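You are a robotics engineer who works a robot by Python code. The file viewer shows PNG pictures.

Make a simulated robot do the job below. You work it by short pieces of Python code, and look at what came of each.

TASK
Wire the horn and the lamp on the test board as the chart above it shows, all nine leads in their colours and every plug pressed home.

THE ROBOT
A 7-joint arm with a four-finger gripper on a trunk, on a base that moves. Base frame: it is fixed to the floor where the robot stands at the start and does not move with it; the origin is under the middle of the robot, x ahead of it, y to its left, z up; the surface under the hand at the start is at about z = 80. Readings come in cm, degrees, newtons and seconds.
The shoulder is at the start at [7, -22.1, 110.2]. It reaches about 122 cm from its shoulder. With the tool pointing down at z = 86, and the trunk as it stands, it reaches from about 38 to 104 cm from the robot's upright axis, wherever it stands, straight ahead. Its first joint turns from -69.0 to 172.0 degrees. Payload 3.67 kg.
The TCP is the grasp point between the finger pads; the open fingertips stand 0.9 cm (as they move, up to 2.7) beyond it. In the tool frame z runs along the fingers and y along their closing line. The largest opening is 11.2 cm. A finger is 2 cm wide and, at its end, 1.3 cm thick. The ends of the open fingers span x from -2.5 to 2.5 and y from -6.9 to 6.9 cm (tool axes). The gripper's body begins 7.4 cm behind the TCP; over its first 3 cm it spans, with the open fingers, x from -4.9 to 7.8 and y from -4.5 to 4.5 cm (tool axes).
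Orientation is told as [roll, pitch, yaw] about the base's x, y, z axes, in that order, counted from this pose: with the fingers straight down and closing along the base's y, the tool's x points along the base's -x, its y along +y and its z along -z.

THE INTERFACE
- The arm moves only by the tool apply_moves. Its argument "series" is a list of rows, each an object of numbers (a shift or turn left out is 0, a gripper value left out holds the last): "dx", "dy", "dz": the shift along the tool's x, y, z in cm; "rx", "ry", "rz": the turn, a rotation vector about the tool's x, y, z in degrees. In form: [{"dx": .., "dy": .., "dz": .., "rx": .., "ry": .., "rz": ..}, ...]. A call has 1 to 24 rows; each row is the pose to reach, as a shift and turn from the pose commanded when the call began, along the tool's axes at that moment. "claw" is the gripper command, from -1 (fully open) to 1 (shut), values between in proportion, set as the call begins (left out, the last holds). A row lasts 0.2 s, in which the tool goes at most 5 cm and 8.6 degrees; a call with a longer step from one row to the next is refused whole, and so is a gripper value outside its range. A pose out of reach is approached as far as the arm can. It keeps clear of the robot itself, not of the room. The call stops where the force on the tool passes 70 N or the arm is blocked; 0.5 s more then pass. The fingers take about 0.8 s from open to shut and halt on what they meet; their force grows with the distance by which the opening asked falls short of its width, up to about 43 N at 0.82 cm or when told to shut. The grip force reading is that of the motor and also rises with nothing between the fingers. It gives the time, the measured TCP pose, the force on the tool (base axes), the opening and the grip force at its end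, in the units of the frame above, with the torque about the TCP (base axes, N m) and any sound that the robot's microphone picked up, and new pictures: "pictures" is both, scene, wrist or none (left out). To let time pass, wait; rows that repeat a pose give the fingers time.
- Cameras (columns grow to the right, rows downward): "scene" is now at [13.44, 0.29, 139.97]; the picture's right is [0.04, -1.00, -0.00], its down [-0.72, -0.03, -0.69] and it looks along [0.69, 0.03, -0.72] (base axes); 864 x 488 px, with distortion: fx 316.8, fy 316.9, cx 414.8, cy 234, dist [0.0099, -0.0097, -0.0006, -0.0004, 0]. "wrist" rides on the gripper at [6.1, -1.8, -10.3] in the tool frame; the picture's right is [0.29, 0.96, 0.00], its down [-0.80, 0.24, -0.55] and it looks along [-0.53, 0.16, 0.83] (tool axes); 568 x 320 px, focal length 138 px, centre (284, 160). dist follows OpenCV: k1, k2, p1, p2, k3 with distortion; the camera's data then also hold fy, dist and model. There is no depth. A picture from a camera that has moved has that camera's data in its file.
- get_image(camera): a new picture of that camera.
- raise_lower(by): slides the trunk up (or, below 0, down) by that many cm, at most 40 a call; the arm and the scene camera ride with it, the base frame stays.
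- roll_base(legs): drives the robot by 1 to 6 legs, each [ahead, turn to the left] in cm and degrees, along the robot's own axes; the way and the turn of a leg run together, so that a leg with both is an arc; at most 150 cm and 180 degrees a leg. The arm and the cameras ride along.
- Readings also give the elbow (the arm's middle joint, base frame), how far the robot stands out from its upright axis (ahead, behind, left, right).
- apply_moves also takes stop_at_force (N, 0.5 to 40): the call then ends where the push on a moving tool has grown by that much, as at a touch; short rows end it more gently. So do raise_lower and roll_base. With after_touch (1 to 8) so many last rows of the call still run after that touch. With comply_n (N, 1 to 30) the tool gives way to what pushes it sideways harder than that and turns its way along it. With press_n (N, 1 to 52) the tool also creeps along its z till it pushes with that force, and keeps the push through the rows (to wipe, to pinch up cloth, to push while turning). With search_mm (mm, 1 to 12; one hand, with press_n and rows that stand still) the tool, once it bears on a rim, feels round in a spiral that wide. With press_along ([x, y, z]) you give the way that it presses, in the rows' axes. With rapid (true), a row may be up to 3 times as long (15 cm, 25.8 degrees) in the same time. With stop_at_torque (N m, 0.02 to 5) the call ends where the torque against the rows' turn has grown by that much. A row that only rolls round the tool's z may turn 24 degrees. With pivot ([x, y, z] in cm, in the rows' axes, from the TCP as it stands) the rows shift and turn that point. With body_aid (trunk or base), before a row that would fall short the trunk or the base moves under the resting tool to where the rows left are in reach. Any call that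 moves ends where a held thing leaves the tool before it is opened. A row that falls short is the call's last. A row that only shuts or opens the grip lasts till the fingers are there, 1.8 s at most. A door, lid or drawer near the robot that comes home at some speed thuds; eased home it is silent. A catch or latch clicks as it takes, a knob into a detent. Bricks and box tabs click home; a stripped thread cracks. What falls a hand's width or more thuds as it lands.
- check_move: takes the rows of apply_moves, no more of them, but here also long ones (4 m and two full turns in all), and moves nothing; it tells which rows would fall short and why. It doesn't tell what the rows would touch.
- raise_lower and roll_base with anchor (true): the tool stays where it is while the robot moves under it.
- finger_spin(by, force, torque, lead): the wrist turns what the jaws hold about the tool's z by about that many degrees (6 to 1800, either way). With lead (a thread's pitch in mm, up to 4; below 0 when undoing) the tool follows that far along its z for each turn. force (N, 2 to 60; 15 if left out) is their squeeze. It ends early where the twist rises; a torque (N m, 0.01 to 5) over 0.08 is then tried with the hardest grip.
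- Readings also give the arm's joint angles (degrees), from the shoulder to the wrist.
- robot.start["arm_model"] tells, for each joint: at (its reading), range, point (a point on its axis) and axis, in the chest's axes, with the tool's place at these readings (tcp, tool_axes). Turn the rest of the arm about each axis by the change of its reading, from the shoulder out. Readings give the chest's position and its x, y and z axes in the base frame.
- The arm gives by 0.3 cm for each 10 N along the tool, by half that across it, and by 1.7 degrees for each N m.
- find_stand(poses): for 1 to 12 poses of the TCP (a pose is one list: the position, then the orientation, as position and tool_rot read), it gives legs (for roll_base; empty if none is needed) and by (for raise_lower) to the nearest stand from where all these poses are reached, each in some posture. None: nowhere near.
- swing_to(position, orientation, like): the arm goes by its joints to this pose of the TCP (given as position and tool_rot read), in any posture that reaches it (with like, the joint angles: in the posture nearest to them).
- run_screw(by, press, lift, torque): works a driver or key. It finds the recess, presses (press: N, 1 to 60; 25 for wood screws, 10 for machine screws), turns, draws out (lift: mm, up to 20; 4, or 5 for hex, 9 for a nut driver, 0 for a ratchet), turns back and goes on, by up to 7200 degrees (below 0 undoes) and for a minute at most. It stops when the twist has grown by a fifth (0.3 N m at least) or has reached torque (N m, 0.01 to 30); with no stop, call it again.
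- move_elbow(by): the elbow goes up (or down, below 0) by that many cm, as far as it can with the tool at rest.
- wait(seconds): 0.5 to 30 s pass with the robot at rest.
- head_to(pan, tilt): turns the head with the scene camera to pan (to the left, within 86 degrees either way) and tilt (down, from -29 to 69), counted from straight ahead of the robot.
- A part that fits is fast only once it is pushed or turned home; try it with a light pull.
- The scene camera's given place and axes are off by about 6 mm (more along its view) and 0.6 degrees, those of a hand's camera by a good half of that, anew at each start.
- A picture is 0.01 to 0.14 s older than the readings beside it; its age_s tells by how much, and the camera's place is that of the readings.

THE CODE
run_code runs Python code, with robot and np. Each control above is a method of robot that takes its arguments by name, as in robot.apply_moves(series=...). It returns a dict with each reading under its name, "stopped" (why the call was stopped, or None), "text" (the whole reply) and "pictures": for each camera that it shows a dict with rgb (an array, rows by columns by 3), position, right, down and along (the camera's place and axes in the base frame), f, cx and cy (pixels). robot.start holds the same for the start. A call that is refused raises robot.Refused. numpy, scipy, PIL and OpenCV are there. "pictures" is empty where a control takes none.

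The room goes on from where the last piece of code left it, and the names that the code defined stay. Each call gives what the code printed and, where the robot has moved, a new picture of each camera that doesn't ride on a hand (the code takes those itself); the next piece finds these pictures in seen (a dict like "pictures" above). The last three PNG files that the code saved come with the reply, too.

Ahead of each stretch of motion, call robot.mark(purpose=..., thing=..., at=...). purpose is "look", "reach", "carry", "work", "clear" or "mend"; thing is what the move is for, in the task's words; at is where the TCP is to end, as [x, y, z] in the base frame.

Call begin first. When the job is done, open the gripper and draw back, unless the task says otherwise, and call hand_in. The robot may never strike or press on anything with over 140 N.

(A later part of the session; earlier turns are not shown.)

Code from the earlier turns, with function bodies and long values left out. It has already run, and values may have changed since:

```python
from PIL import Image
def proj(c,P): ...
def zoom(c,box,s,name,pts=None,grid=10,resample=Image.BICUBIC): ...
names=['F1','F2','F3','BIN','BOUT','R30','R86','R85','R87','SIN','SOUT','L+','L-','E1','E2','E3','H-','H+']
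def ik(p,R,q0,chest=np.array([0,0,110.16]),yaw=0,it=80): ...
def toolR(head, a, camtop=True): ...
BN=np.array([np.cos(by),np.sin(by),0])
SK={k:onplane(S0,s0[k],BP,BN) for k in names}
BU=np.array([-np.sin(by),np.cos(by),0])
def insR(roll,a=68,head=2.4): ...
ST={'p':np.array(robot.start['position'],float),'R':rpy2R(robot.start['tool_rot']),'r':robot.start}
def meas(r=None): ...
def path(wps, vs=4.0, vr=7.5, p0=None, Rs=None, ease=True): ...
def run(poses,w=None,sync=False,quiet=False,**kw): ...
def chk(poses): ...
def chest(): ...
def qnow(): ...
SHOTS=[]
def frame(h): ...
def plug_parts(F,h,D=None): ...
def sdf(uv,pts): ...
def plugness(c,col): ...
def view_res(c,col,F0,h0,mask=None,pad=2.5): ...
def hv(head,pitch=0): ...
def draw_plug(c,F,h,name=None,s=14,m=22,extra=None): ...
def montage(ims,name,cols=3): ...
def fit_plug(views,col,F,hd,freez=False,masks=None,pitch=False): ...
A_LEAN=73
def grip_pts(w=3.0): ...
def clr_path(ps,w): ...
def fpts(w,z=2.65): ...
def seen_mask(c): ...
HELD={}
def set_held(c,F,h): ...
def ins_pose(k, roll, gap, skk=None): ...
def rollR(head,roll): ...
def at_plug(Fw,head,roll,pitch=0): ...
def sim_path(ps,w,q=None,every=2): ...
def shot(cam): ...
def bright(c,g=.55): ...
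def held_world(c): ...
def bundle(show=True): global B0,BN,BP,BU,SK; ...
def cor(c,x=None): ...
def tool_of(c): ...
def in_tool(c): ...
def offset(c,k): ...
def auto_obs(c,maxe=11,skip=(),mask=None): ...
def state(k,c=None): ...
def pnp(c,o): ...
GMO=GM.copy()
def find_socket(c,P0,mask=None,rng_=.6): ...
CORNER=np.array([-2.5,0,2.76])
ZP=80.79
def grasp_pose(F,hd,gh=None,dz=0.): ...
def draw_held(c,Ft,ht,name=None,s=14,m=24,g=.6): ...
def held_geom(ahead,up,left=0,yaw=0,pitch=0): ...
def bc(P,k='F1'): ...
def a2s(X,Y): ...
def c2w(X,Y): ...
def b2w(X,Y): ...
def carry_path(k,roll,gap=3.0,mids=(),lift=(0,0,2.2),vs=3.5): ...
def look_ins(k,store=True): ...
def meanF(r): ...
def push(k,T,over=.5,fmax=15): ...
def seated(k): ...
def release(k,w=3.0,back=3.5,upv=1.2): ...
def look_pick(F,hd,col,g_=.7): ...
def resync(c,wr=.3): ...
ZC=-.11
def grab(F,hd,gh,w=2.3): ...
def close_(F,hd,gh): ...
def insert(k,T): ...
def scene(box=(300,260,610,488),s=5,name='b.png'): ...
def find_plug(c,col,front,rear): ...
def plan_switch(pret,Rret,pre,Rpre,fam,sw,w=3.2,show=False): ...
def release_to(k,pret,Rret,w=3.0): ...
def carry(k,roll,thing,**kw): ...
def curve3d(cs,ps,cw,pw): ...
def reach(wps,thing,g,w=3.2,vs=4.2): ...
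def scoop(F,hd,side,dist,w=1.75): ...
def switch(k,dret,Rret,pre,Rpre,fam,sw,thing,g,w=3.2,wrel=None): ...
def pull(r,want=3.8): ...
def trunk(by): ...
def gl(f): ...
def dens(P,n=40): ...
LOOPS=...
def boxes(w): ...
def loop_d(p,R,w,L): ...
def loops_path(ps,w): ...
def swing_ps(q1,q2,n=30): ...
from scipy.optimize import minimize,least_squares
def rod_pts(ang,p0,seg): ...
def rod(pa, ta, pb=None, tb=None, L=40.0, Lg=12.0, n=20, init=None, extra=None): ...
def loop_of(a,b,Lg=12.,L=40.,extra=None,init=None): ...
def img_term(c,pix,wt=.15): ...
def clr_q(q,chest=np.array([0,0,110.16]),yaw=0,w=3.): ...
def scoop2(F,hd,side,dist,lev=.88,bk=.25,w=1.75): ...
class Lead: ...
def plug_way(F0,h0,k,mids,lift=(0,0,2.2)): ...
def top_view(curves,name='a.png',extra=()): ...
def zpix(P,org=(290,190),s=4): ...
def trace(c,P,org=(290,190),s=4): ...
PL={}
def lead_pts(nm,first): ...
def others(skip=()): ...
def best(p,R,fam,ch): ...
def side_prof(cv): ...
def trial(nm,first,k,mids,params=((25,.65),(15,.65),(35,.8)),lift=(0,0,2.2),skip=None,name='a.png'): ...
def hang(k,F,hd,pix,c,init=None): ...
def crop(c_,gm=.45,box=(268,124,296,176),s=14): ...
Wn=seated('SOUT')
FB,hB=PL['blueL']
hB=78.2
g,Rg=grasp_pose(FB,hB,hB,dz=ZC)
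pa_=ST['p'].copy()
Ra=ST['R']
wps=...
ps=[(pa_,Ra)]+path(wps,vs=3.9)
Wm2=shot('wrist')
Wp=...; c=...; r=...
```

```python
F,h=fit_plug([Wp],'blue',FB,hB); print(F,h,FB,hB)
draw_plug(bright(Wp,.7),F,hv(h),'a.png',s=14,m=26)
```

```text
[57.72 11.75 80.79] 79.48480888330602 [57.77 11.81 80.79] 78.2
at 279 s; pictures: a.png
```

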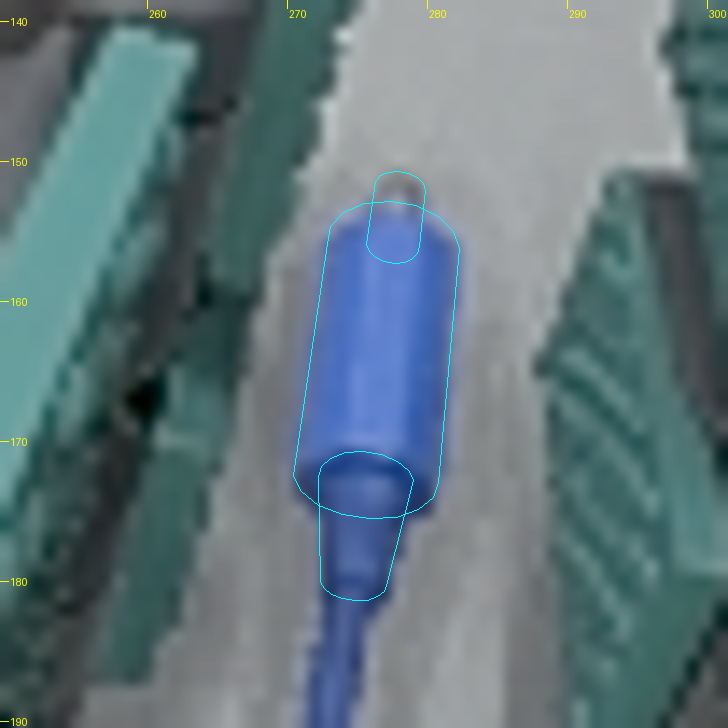

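```python
def resync2(c_):
    old=ST['p'].copy(); resync(c_); ST['p']=ST['p']*.6+old*.4; ST['p'][2]+=.03
resync2(Wp); h=79.2; Wg=grab(F,h,h,w=2.1)
```

```text
t 280.5 pos [57.09, 8.22, 83.2] rot [1.2, 73.2, -100.2] F [0.1, 0.5, 0.2] T [0.03, 0.02, -0.01] w 2.08 gf 0.1 
  q [133.4, -7.0, 5.6, 111.3, -77.1, 67.5, -158.0] elbow [31.97, -15.44, 133.1] chest [-14.94, -0.01, 100.02] stopped: None
  > joints allow a turn about the tool's z of: [330.0, -10.0]
  err [ 0.06  0.11 -0.09] [ 0.13 -0.38 -0.55]
t 281.1 pos [57.1, 8.21, 83.18] rot [1.1, 73.1, -100.2] F [0.1, -0.2, -0.3] T [0.02, 0.03, -0.02] w 1.28 gf 43.0 
  q [133.4, -7.0, 5.6, 111.2, -77.1, 67.5, -158.0] elbow [32.0, -15.36, 133.07] chest [-14.94, -0.01, 100.02] stopped: None
  > mean force: [0.06, 0.0, 0.25]
  > joints allow a turn about the tool's z of: [330.0, -10.0]
  err [ 0.07  0.1  -0.11] [ 0.04 -0.33 -0.45]

corner [57.48 10.02 79.98] tool-cmd [ 0.1   0.   -0.22] ahead 1.75 up 0.81
at 281 s; pictures: scene, a.png
```

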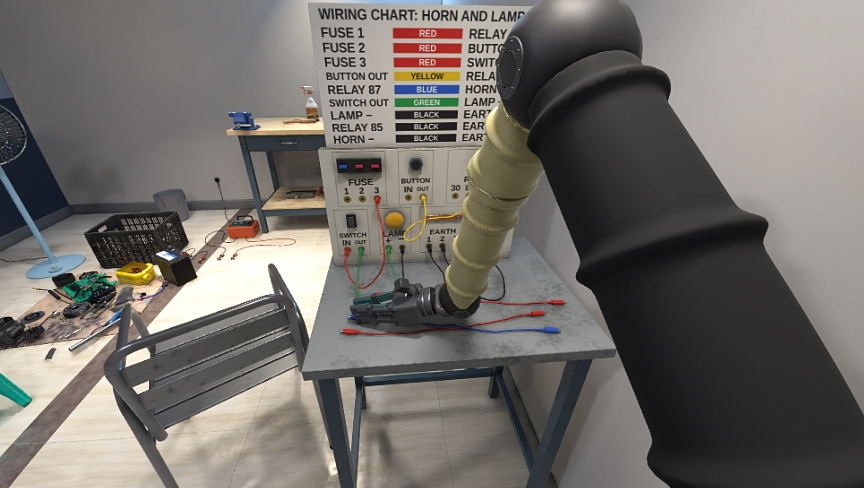

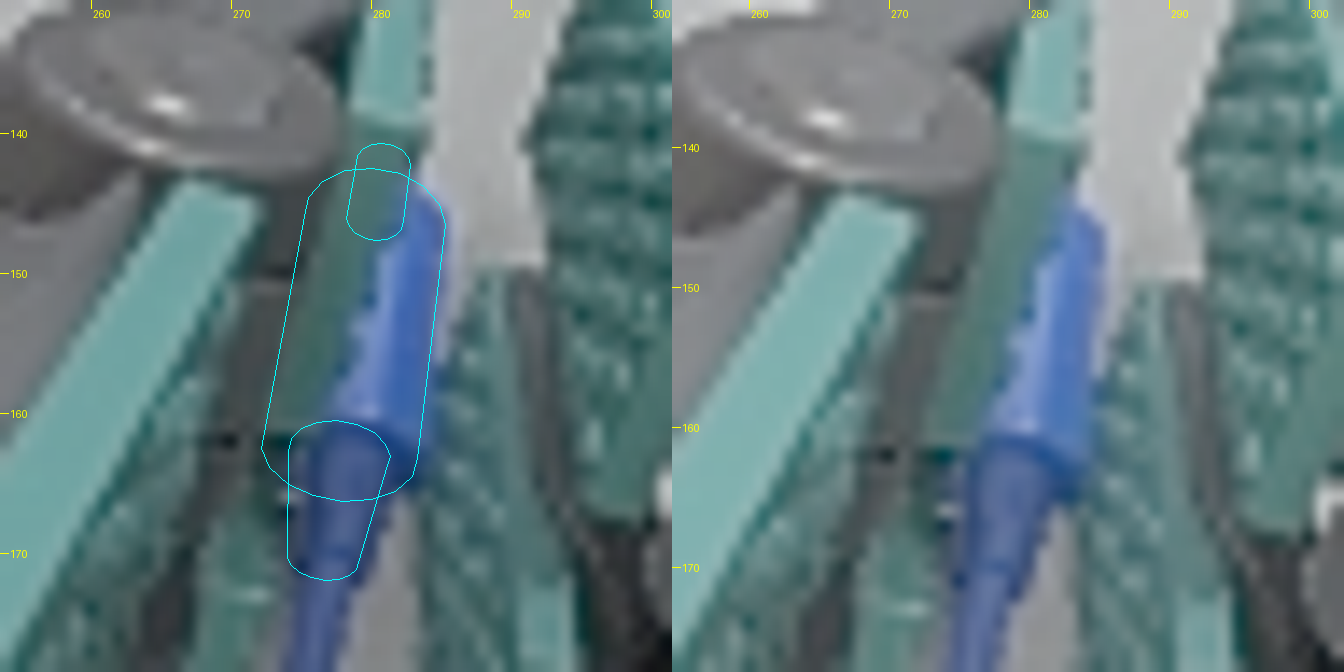

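```python
HELD['F'],HELD['h']=held_geom(1.8,.75,.0)
mids=[((56.5,8,87),65,3),((56,-4,91),42,9),((58,-18,91),16,15),((63,-28.3,88.5),3,18),((72,-29.3,86.4),2,18)]
ps,Rin=carry_path('H+',18,mids=mids); q=sim_path(ps+[ins_pose('H+',18,0)],1.3,every=3); print(loops_path(ps+[ins_pose('H+',18,0)],1.3))
```

```text
0 [57.   8.1 85.1] [ 135.   -7.    6.  112.  -78.   68. -156.] True grip [ 1.8 18.7 46.8] arm [ 6.4 23.9 23.4] elb [ 31. -15. 134.]
3 [54.5  2.1 90.9] [ 146.   -4.    5.  126.  -61.   62. -157.] True grip [ 7.4 20.8 41. ] arm [12.  31.7 23.4] elb [ 24. -18. 141.]
6 [53.5 -7.4 93.4] [ 152.   -0.    0.  134.  -49.   61. -156.] True grip [ 9.8 22.4 33.1] arm [14.6 36.7 23.4] elb [ 20. -22. 144.]
9 [ 54.3 -17.4  93.4] [ 153.    2.   -5.  138.  -34.   61. -156.] True grip [ 9.6 22.5 25.7] arm [14.4 39.5 21.3] elb [ 19. -24. 145.]
12 [ 57.1 -26.9  92. ] [ 151.    5.  -11.  135.  -28.   60. -154.] True grip [ 8.2 18.9 18.3] arm [12.9 38.4 16.4] elb [ 20. -28. 143.]
15 [ 65.6 -30.1  89.2] [ 143.    6.  -10.  124.  -23.   56. -152.] True grip [ 5.4 11.1 16.1] arm [10.2 30.3 15. ] elb [ 26. -28. 139.]
18 [ 74.9 -29.7  87.9] [ 137.    5.   -8.  111.  -23.   50. -150.] True grip [ 4.1  3.7 16.5] arm [ 8.8 21.2 15.4] elb [ 30. -28. 136.]
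20 [ 79.  -29.5  87.9] [ 135.    5.   -7.  105.  -23.   46. -148.] True grip [ 4.1  0.4 16.7] arm [ 8.8 17.1 15.6] elb [ 31. -27. 134.]
{'SIN-F3': (np.float64(4.1), 0), 'E2-R85': (np.float64(2.2), 18), 'H--E3': (np.float64(1.5), 17), 'L--E1': (np.float64(3.6), 0), 'yel': (np.float64(9.3), 0), 'SOUT-L+': (np.float64(2.7), 0)}
at 281 s; pictures: none, as the robot has not moved
```

```python
Wc,T=carry('H+',18,'blue lead, left plug to HORN +',mids=mids)
c=scene(box=(300,170,620,410),s=4)
```

```text
20 rows; clear [ 4.1  3.  15. ] elbow y -28 -16 j7 -157 -149 end [ 137.    5.   -8.  109.  -23.   49. -149.]
21 rows: every row is in reach
t 285.6 pos [75.73, -29.56, 87.96] rot [-48.6, 65.7, 136.1] F [0.2, 0.2, 0.9] T [0.0, 0.0, 0.01] w 1.28 gf 42.7 
  q [135.7, 0.3, -11.6, 109.5, -22.5, 51.3, -143.3] elbow [30.69, -23.03, 134.64] chest [-15.04, -0.1, 100.18] stopped: None
  > joints allow a turn about the tool's z of: [360.0, -50.0]
  err [-0.3   0.06  0.09] [-0.01 -0.36 -0.48]

H+ tip: gap 2.61  left -0.21  up -0.05  axis: left -0.4 up 0.3 deg
at 286 s; pictures: scene, a.png, b.png
```

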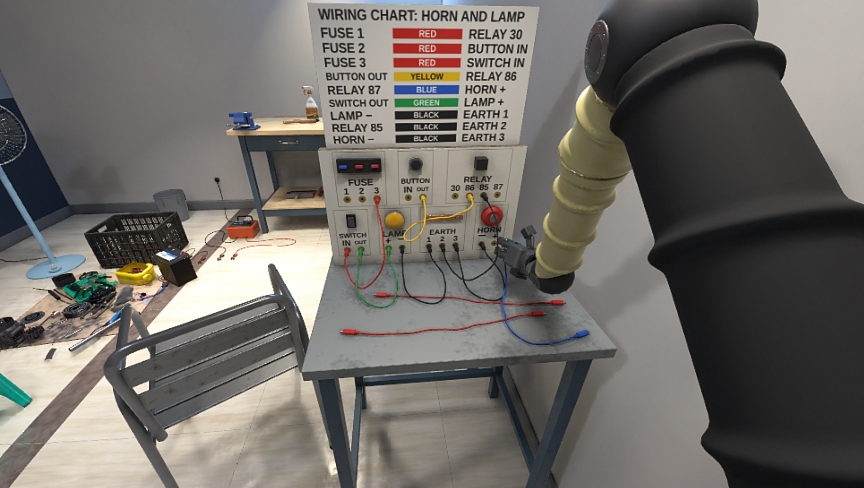

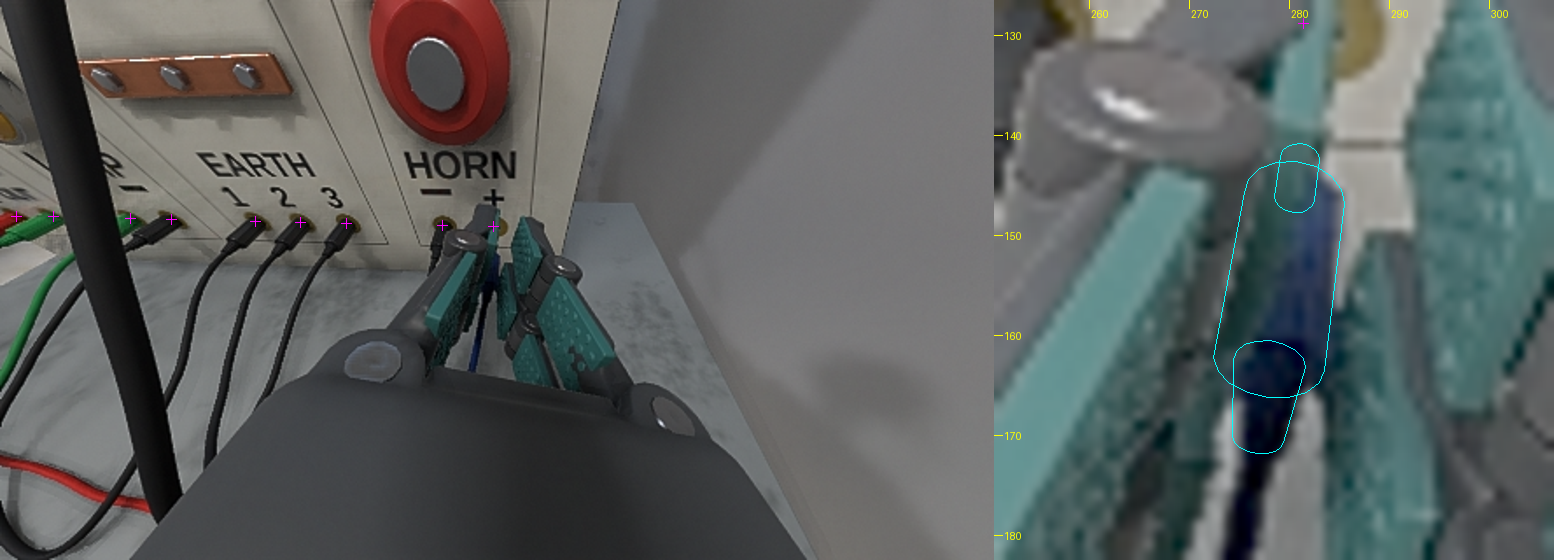

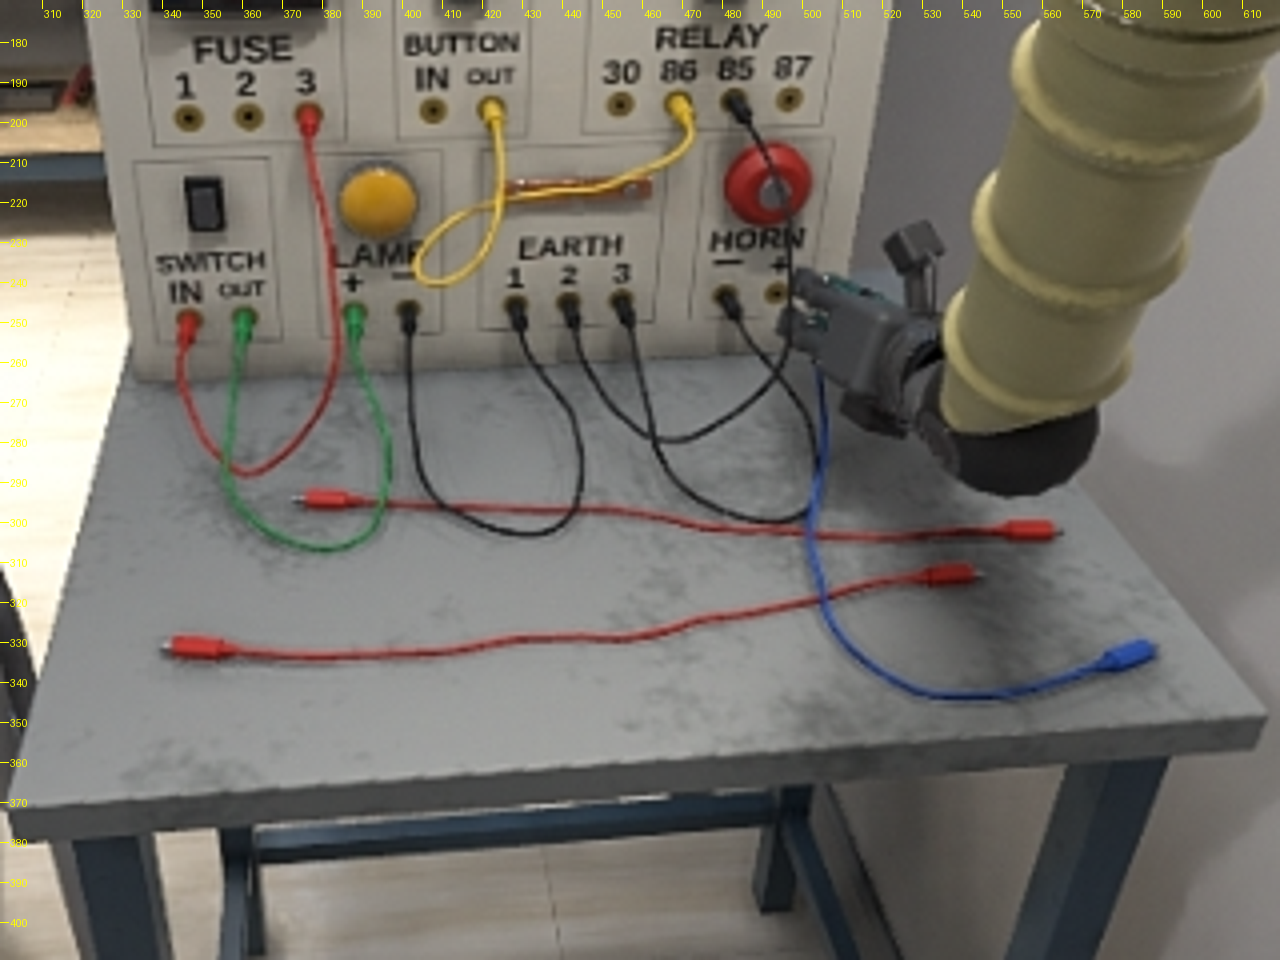

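```python
from scipy.special import erf
def half_ring(c_,k,show=None):
    cc=cor(c_); C=SK[k]; Z=np.array([0,0,1.]); uvb=proj(cc,[C,C+BU,C+Z]); J=np.array([uvb[1]-uvb[0],uvb[2]-uvb[0]]).T; Ji=np.linalg.inv(J); u0=uvb[0]
    X,Y=np.meshgrid(np.arange(285,293),np.arange(int(u0[1]-7),int(u0[1]+8))); X=X.ravel(); Y=Y.ravel()
    m=(X>=285+(Y<128))&(X<=291.5+np.maximum(0,(133-Y)*.3))&(Y<141); X=X[m];Y=Y[m]
    ab=(np.c_[X,Y]-u0)@Ji.T; col=c_['rgb'][Y,X].astype(float); keep=np.linalg.norm(ab,axis=1)<1.45; ab=ab[keep]; col=col[keep]
    def res(x):
        e=ab-(x-2); r_=np.linalg.norm(e,axis=1)+1e-6; s=np.linalg.norm((e/r_[:,None])@Ji,axis=1)*.6+1e-3
        M=np.c_[np.ones(len(r_)),np.array([.5*(1-erf((r_-a)/s/1.414)) for a in (.965,.45)]).T]; kk=np.linalg.lstsq(M,col,rcond=None)[0]; return (M@kk-col).ravel()
    f=min((least_squares(res,np.array([2.+a,2.+b]),loss='soft_l1',f_scale=6,x_scale=.1) for a in (-.15,.15) for b in (-.15,.15)),key=lambda f:f.cost); x=f.x-2
    print(k,'ring offset left,up',x.round(2),'rms',round(np.sqrt(np.mean(f.fun**2)),1)); return BU*x[0]+Z*x[1]
for s_ in SHOTS:
    if s_['cam']!='wrist': continue
    a_,b_=tool_of(s_)
    for k in names:
        d=toolR(0,A_LEAN)@(b_.T@(SK[k]-a_)-CORNER)
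        if abs(d[0]-4.85)<.6 and abs(d[1])<.5 and abs(d[2]-.7)<.5: print('pnp' if 'e' in s_ else '---',end=' '); half_ring(s_,k)
```

```text
pnp SIN ring offset left,up [-0.02  0.09] rms 6.6
pnp F3 ring offset left,up [0.04 0.02] rms 11.1
pnp H- ring offset left,up [ 0.04 -0.01] rms 12.1
pnp E3 ring offset left,up [0.03 0.06] rms 11.1
pnp E2 ring offset left,up [0.03 0.06] rms 14.0
pnp R85 ring offset left,up [ 0.08 -0.01] rms 10.1
pnp E1 ring offset left,up [0.05 0.01] rms 10.6
pnp L- ring offset left,up [-0.    0.07] rms 10.5
pnp R86 ring offset left,up [0.02 0.07] rms 9.9
pnp BOUT ring offset left,up [0.04 0.04] rms 10.6
pnp L+ ring offset left,up [0.06 0.05] rms 10.9
--- SOUT ring offset left,up [-0.02  0.05] rms 9.9
--- H+ ring offset left,up [-0.17 -0.02] rms 8.8
at 286 s; pictures: none, as the robot has not moved
```

```python
RB=BU*.035+np.array([0,0,.04])
T2=T-(half_ring(Wc,'H+')-RB); print(T2@BU,T2[2],-T2@BN)
ok=insert('H+',T2)
c=scene(box=(440,230,620,380),s=7)
```

```text
H+ ring offset left,up [-0.17 -0.02] rms 8.8
-0.008385551513635977 0.009539145539018766 2.6141288546445938
t 288.7 pos [79.18, -29.63, 87.88] rot [-47.7, 65.3, 137.1] F [-10.6, 1.3, 1.0] T [0.04, 0.23, 0.11] w 1.28 gf 42.8 
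  q [133.8, 0.7, -11.1, 104.3, -23.6, 47.7, -141.9] elbow [32.04, -23.55, 133.36] chest [-15.09, 0.02, 99.94] stopped: None
  > joints allow a turn about the tool's z of: [360.0, -50.0]
  > heard: snap
  err [-0.66 -0.18  0.02] [-0.    0.19 -0.3 ]
pull N 5.3 [] None

H+ tip: gap -0.79  left -0.08  up -0.09  axis: left -0.3 up 0.6 deg
socket from finger corner: ahead,left,up [1.71 0.1  0.82]
SEATED
at 290 s; pictures: scene, a.png, b.png
```

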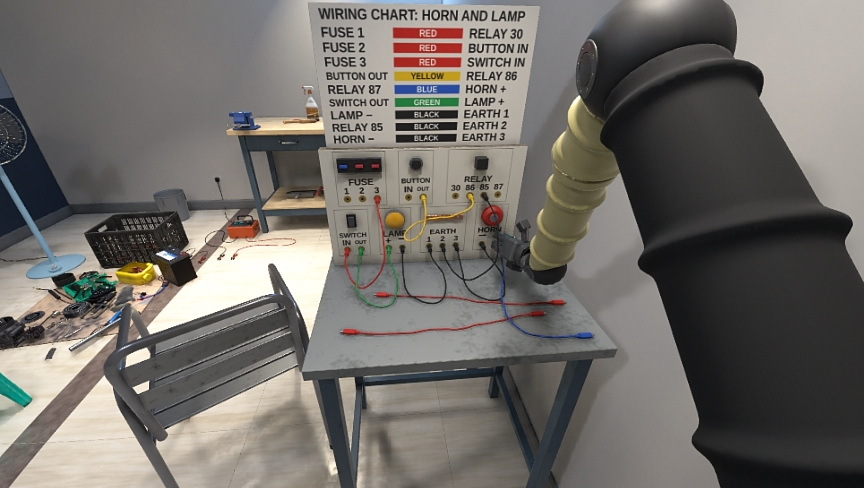

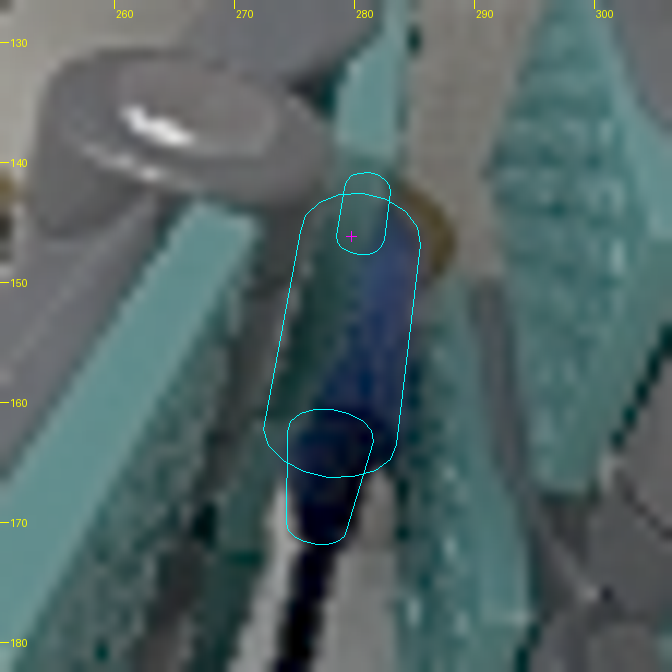

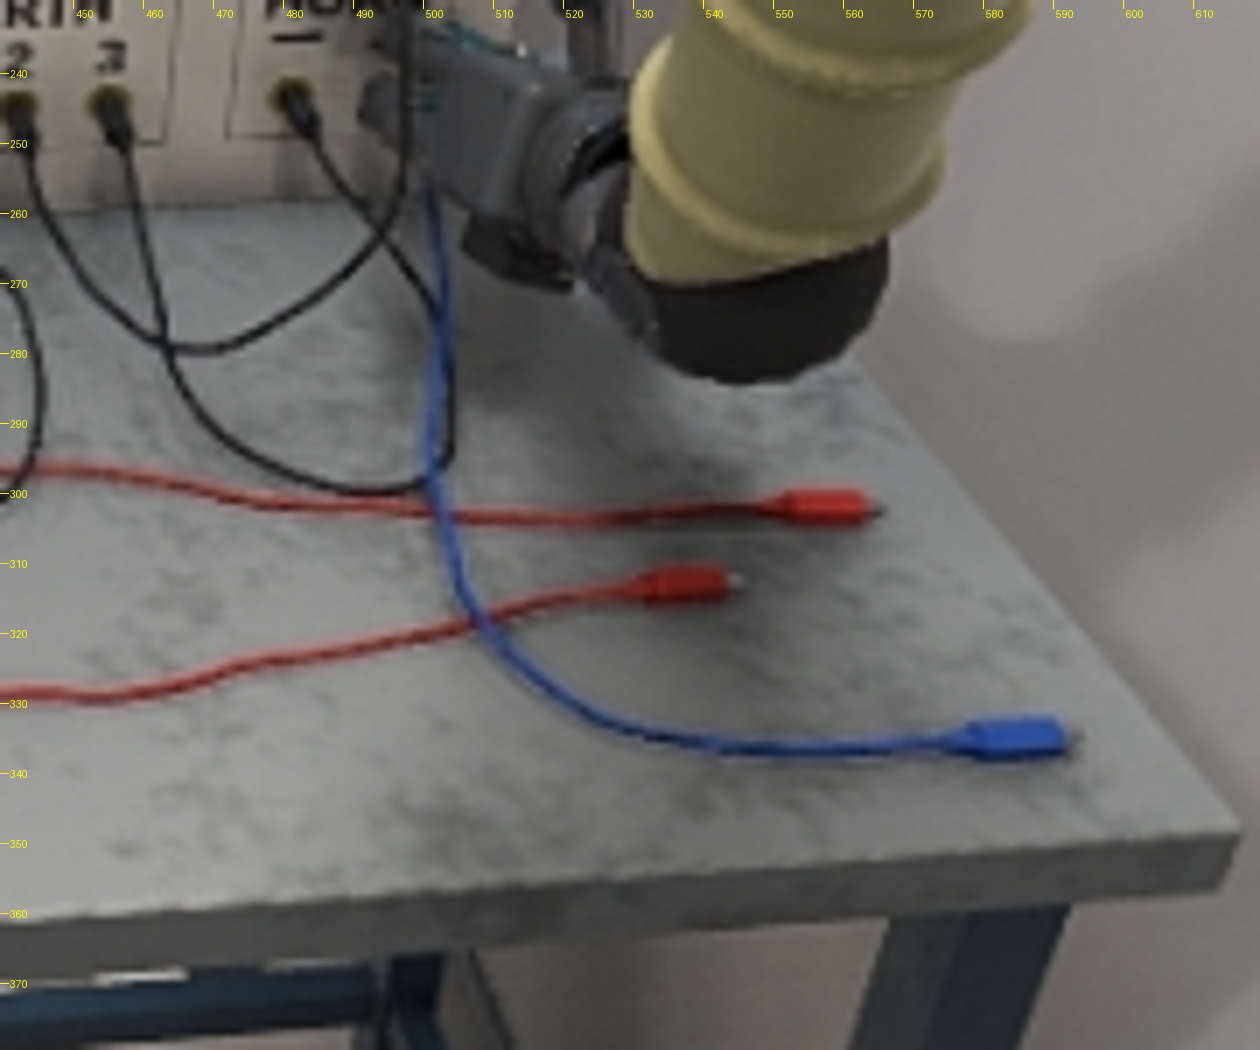

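```python
FB,hB=find_plug(c,'blue',zpix((1062,738),(440,230),7),zpix((972,741),(440,230),7))
g,Rg=grasp_pose(FB,hB,hB,dz=ZC); print(g,best(g,Rg,'B',chest()))
dret=[-14.5,-2,7.5]; Rret=insR(14,A_LEAN,-6); pret=ST['p']+np.array(dret)
pre=g+[1,3,11]; Rpre=insR(-4,A_LEAN,-68)
for sw in (-3,5):
    q2=plan_switch(pret,Rret,pre,Rpre,'B',sw,2.5); q1,_=ik(pret,Rret,qnow(),chest())
    print(loops_path(swing_ps(q1,q2),2.5))
    ps=path([(g+[0,.5,5],insR(0,A_LEAN,hB+4)),(g+[0,0,1.7],Rg)],p0=pre,Rs=Rpre); sim_path(ps+[(g,Rg)],2.6,q=q2,every=9)
```

```text
blue [ 49.63 -41.53  80.79] -86.9
[ 49.43 -37.82  83.29] (np.float64(10.19109386357843), np.int64(7))
from [ 149.   -5.  -15.  126.  -14.   51. -147.] to [151.  -7.   5. 127.  86.  67. 152.] True elbow [ 20. -16. 143.] clear [ 9.4 11.5 12.9]
  gripper sweeps [ 41.2 -40.1  89.6] [ 68.5 -19.3 108.5]
{'SIN-F3': (np.float64(25.5), 29), 'E2-R85': (np.float64(3.8), 1), 'H--E3': (np.float64(10.1), 0), 'L--E1': (np.float64(18.9), 20), 'yel': (np.float64(13.1), 4), 'SOUT-L+': (np.float64(27.0), 21)}
0 [ 50.1 -35.5  93.3] [149.  -7.   5. 126.  88.  68. 153.] True grip [ 9.8 26.8 13.6] arm [14.5 32.2 23.3] elb [ 22. -16. 143.]
5 [ 49.4 -37.8  83.3] [136.  -6.   3. 119.  99.  72. 162.] True grip [-0.1 26.5 11.8] arm [ 4.6 27.8 23.3] elb [ 31. -16. 135.]
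from [ 149.   -5.  -15.  126.  -14.   51. -147.] to [150.   0.   9. 127.  83.  74. 151.] True elbow [ 21. -22. 143.] clear [ 9.1 11.4 13. ]
  gripper sweeps [ 41.2 -40.   89.3] [ 68.5 -19.2 108.5]
{'SIN-F3': (np.float64(25.5), 29), 'E2-R85': (np.float64(3.8), 1), 'H--E3': (np.float64(10.1), 0), 'L--E1': (np.float64(18.6), 20), 'yel': (np.float64(12.9), 4), 'SOUT-L+': (np.float64(26.8), 21)}
0 [ 50.1 -35.5  93.3] [148.   0.   9. 126.  85.  75. 153.] True grip [ 9.8 26.8 13.6] arm [14.5 32.2 23.3] elb [ 22. -22. 142.]
5 [ 49.4 -37.8  83.3] [135.   0.   7. 119.  95.  79. 163.] True grip [-0.1 26.5 11.8] arm [ 4.6 27.8 23.3] elb [ 31. -22. 134.]
at 290 s; pictures: c.png
```

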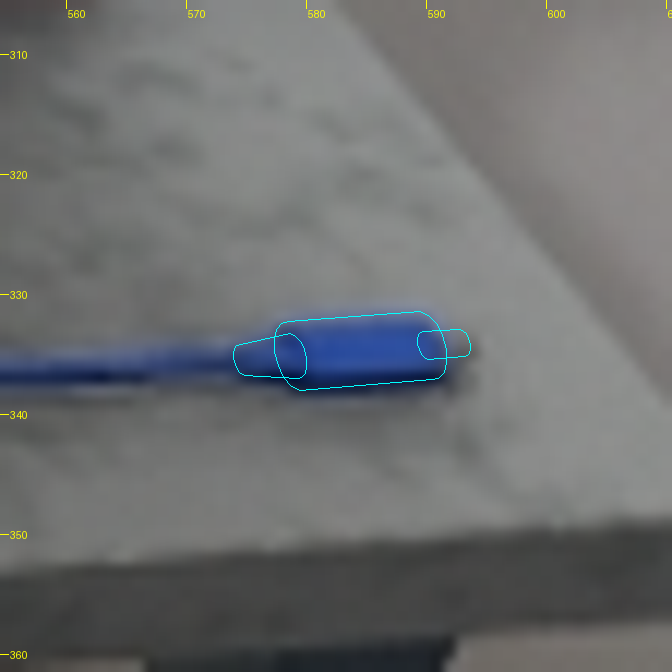

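```python
def look_pick2(F,hd,col):
    c_=shot('wrist'); pnp(c_,auto_obs(c_,mask=GMO)); F2,h2=fit_plug([c_],col,np.r_[F[:2],ZP],hd,masks=[seen_mask(c_)] if col in('red','yel','blk') else None); print('plug',F2,round(h2,1),'moved',(F2-F).round(2))
    print('tool-cmd',(tool_of(c_)[0]-ST['p']).round(2),'read-cmd',(meas()[0]-ST['p']).round(2))
    a=zoom(c_,(0,0,568,320),1.75,None,grid=0); b=draw_plug(bright(c_,.7),F2,hv(h2),None,s=10,m=28)
    M=Image.new('RGB',(a.width+b.width,max(a.height,b.height))); M.paste(a,(0,0)); M.paste(b,(a.width,0)); M.save('a.png'); return c_,F2,h2
r=switch('H+',dret,Rret,pre,Rpre,'B',3,'blue lead, right plug',g,w=2.5)
if r and not r['stopped']:
    c=scene(box=(300,170,620,410),s=4)
    r=reach([(g+[0,.5,5],insR(0,A_LEAN,hB+4)),(g+[0,0,1.7],Rg)],'blue lead, right plug',g,w=2.5,vs=3.6)
    Wp,F,h=look_pick2(FB,hB,'blue')
```

```text
from [ 149.   -5.  -15.  126.  -14.   51. -147.] to [150.  -1.   8. 127.  84.  72. 151.] True elbow [ 21. -20. 143.] clear [ 9.2 11.4 13. ]
  gripper sweeps [ 41.2 -40.   89.4] [ 68.5 -19.2 108.5]
t 293.1 pos [64.24, -31.42, 95.29] rot [-42.1, 68.3, 133.9] F [-0.9, 0.2, -0.2] T [0.0, 0.04, 0.03] w 2.53 gf 0.0 
  q [148.7, -6.4, -15.2, 126.4, -14.0, 52.5, -145.7] elbow [21.81, -17.31, 142.81] chest [-15.0, -0.06, 100.07] stopped: None
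  > joints allow a turn about the tool's z of: [360.0, -20.0]
  err [-0.36  0.15  0.02] [ 0.29 -0.57 -0.22]
[150.  -1.   8. 127.  84.  72. 151.] [ 9.1 11.7 12.9]
t 301.1 pos [50.36, -34.85, 94.23] rot [13.3, 72.5, 124.5] F [-0.5, -0.1, 0.1] T [0.02, 0.02, -0.01] w 2.53 gf 0.0 
  q [149.9, -0.6, 8.8, 126.8, 83.8, 72.9, 151.1] elbow [21.13, -20.94, 143.16] chest [-15.12, 0.04, 100.16] stopped: None
5 rows; clear [ 1.6 26.3 11.8] elbow y -21 -21 j7 153 161 end [137.  -0.   6. 119.  96.  78. 161.]
6 rows: every row is in reach
t 302.7 pos [49.4, -37.66, 84.88] rot [0.0, 73.0, 93.4] F [0.5, 0.8, -0.5] T [0.0, -0.01, 0.03] w 2.53 gf 0.0 
  q [137.1, -0.5, 6.3, 119.0, 95.7, 78.2, 161.4] elbow [29.92, -21.4, 135.59] chest [-15.11, 0.03, 100.16] stopped: None
  > joints allow a turn about the tool's z of: [10.0, -330.0]
  err [-0.03  0.16 -0.11] [-0.    0.    0.27]

plug [ 49.7  -41.67  80.79] -88.3 moved [ 0.07 -0.15 -0.  ]
tool-cmd [ 0.04 -0.1  -0.04] read-cmd [-0.03  0.16 -0.11]
at 303 s; pictures: scene, b.png, a.png
```

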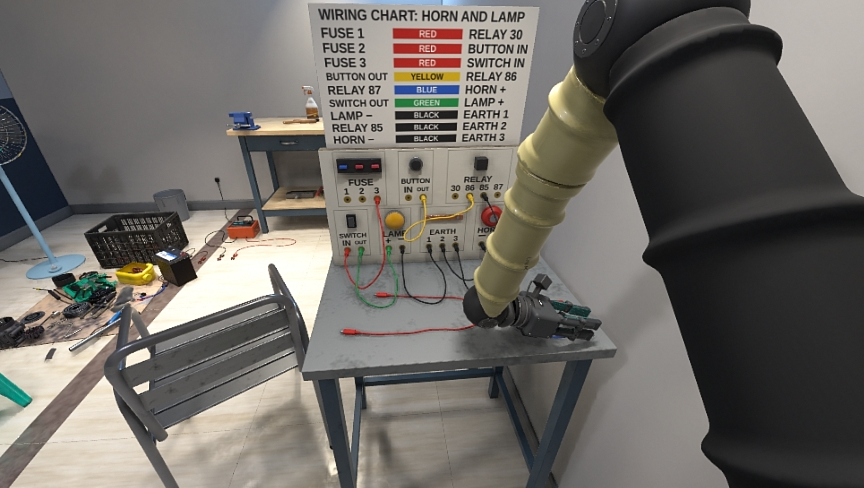

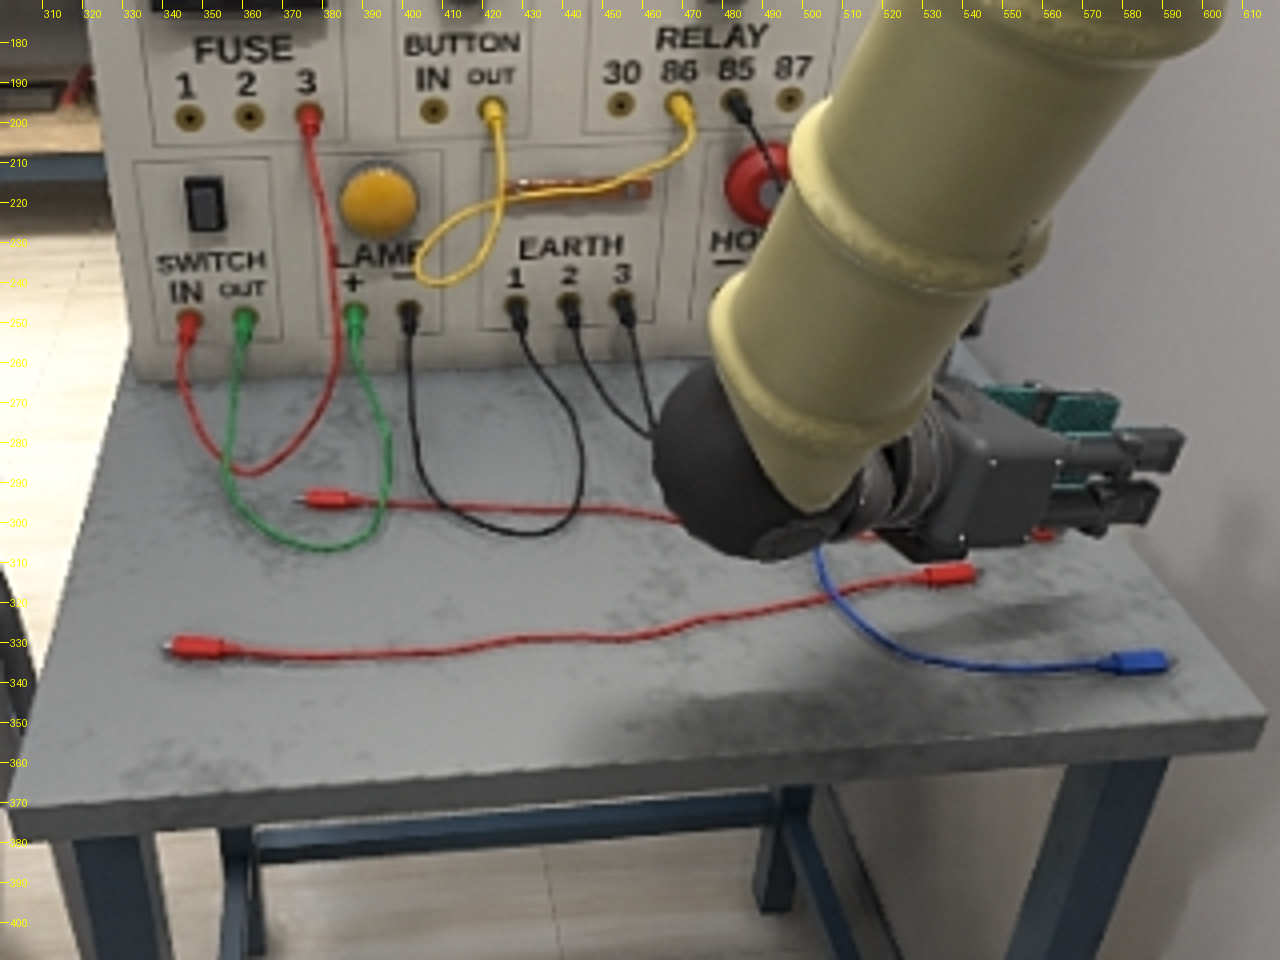

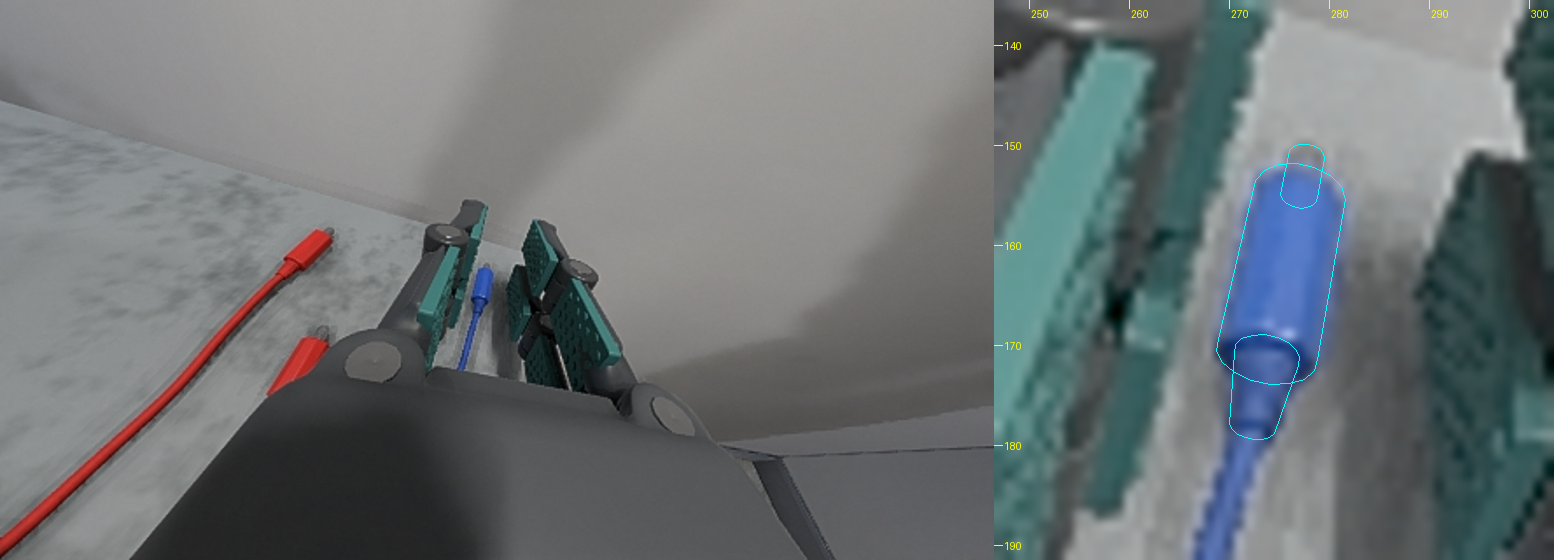

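```python
def resync3(c_):
    t_=tool_of(c_)[0]; z=.4*ST['p'][2]+.3*t_[2]+.3*meas()[0][2]+.04; ST['p']=np.r_[t_[:2]*.85+ST['p'][:2]*.15,z]
resync3(Wp); h=-88; Wg=grab(F,h,h,w=2.1)
```

```text
t 304.1 pos [49.57, -37.87, 83.31] rot [0.2, 73.1, 92.0] F [-0.2, 0.2, 0.3] T [0.03, 0.03, 0.0] w 2.11 gf 0.1 
  q [135.1, -0.5, 6.1, 117.8, 96.5, 78.4, 162.4] elbow [31.32, -21.01, 134.23] chest [-15.11, 0.03, 100.16] stopped: None
  > joints allow a turn about the tool's z of: [10.0, -330.0]
  err [0.   0.09 0.02] [-0.1   0.05 -0.19]
t 304.7 pos [49.49, -37.73, 83.25] rot [0.2, 73.1, 92.1] F [1.1, 0.5, 0.7] T [0.02, 0.03, 0.02] w 1.26 gf 43.1 
  q [135.0, -0.6, 6.1, 117.8, 96.6, 78.4, 162.4] elbow [31.4, -21.06, 134.47] chest [-15.11, 0.03, 100.16] stopped: None
  > mean force: [0.04, -0.05, -0.42]
  > joints allow a turn about the tool's z of: [10.0, -330.0]
  err [-0.08  0.23 -0.04] [-0.1   0.05 -0.09]

corner [ 49.57 -39.74  80.03] tool-cmd [-0.11  0.15 -0.12] ahead 1.93 up 0.76
at 305 s; pictures: scene, a.png
```

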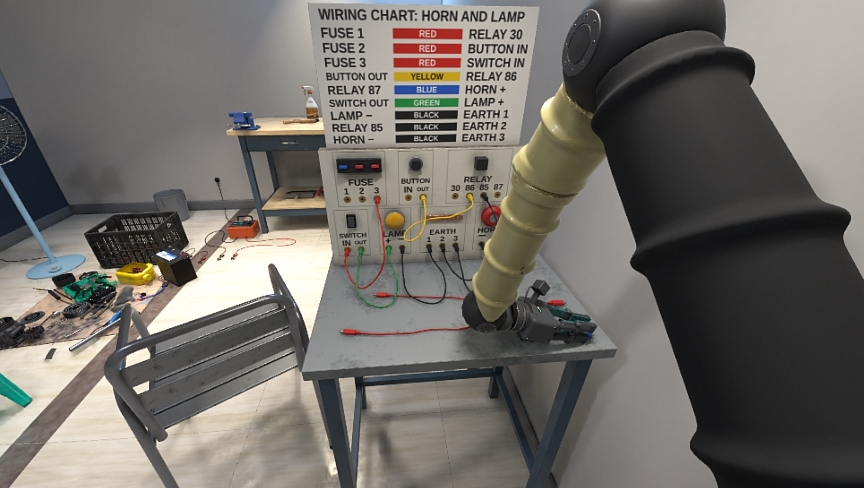

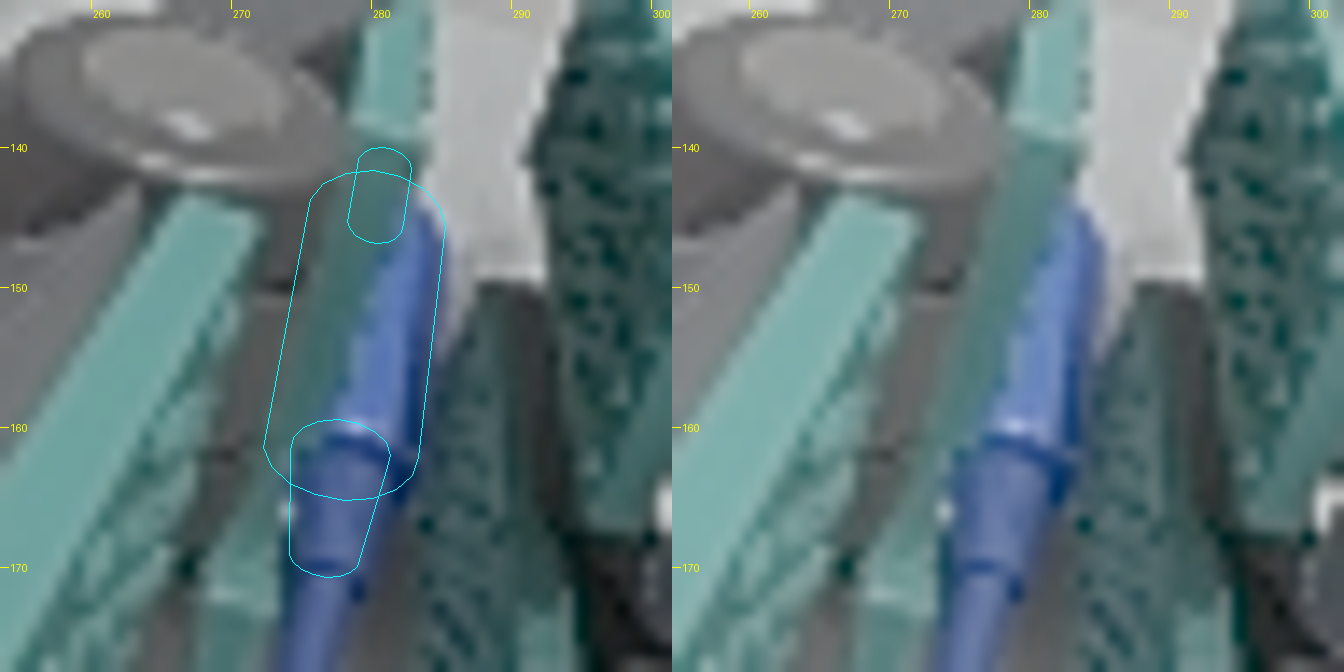

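```python
HELD['F'],HELD['h']=held_geom(1.85,.68,.0)
mids=[((51.5,-40.5,89),-76,-3),((57,-37,97),-54,-9),((65,-31.5,101.5),-26,-15),((73,-28.5,101.5),-5,-19)]
ps,Rin=carry_path('R87',-20,mids=mids); q=sim_path(ps+[ins_pose('R87',-20,0)],1.3,every=3); print(loops_path(ps+[ins_pose('R87',-20,0)],1.3))
```

```text
0 [ 49.6 -38.   85.1] [137.  -0.   6. 118.  97.  79. 161.] True grip [ 1.8 25.9 11.7] arm [ 6.4 27.  23.4] elb [ 30. -21. 136.]
3 [ 51.8 -36.   94.4] [149.  -0.   8. 124.  84.  73. 149.] True grip [10.9 25.5 13.3] arm [15.6 30.7 23.4] elb [ 22. -21. 143.]
6 [ 56.4 -32.8 100.8] [156.   2.   9. 126.  69.  64. 138.] True grip [17.1 21.3 16.7] arm [21.9 31.2 22.5] elb [ 16. -23. 146.]
9 [ 61.5 -29.4 103.9] [159.   6.   8. 125.  50.  54. 132.] True grip [20.2 15.7 20.4] arm [25.  30.4 18.9] elb [ 14. -27. 147.]
12 [ 68.8 -27.4 103.9] [155.  14.   8. 119.  26.  43. 129.] True grip [20.1  8.8 22.1] arm [24.8 25.8 11.5] elb [ 16. -34. 145.]
15 [ 75.9 -27.  103.6] [150.  18.  10. 110.  15.  36. 128.] True grip [19.7  3.5 21.2] arm [24.5 19.4  7.9] elb [ 20. -38. 141.]
16 [ 78.9 -26.9 103.6] [147.  17.  11. 105.  16.  34. 128.] True grip [19.7  0.5 21.4] arm [24.5 16.4  8.8] elb [ 22. -37. 140.]
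{'SIN-F3': (np.float64(17.5), 0), 'E2-R85': (np.float64(0.1), 16), 'H--E3': (np.float64(9.7), 0), 'L--E1': (np.float64(13.1), 0), 'yel': (np.float64(4.0), 16), 'SOUT-L+': (np.float64(17.5), 0)}
at 305 s; pictures: none, as the robot has not moved
```

```python
mids=[((51.5,-40.5,89),-76,-2),((57,-37,97),-54,-5),((65,-31.5,101.5),-26,-8),((73,-28.5,101.5),-5,-10)]
ps,Rin=carry_path('R87',-10,mids=mids); print(loops_path(ps+[ins_pose('R87',-10,0)],1.3))
Wc,T=carry('R87',-10,'blue lead, right plug to RELAY 87',mids=mids)
d_=half_ring(Wc,'R87')-RB
c=scene(box=(300,170,620,410),s=4)
```

```text
{'SIN-F3': (np.float64(17.5), 0), 'E2-R85': (np.float64(0.2), 15), 'H--E3': (np.float64(9.8), 0), 'L--E1': (np.float64(13.2), 0), 'yel': (np.float64(4.4), 15), 'SOUT-L+': (np.float64(17.6), 0)}
15 rows; clear [5.3 3.5 4.4] elbow y -41 -21 j7 135 157 end [149.  22.  12. 109.  13.  33. 135.]
16 rows: every row is in reach
t 308.2 pos [75.76, -27.26, 103.81] rot [31.6, 70.3, -147.6] F [0.3, -0.1, 0.0] T [0.02, 0.01, -0.01] w 1.26 gf 42.4 
  q [149.6, 22.0, 12.3, 109.7, 13.8, 33.7, 133.8] elbow [19.64, -40.7, 140.27] chest [-15.13, -0.01, 100.11] stopped: None
  > joints allow a turn about the tool's z of: [140.0, -110.0]
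  err [-0.12  0.18  0.11] [-0.17 -0.05 -0.09]
BIN [-0.16  0.06] 8.1 0.6  | R30 [-0.08  0.04] 8.7 0.9  | 
pnp [-0.03  0.01 -0.03] [ 0.02 -0.07 -0.07] rms px 0.01
R87 tip: gap 2.43  left 0.13  up 0.02  axis: left -0.2 up -0.0 deg
R87 ring offset left,up [0.02 0.05] rms 11.4
at 308 s; pictures: scene, a.png, b.png
```

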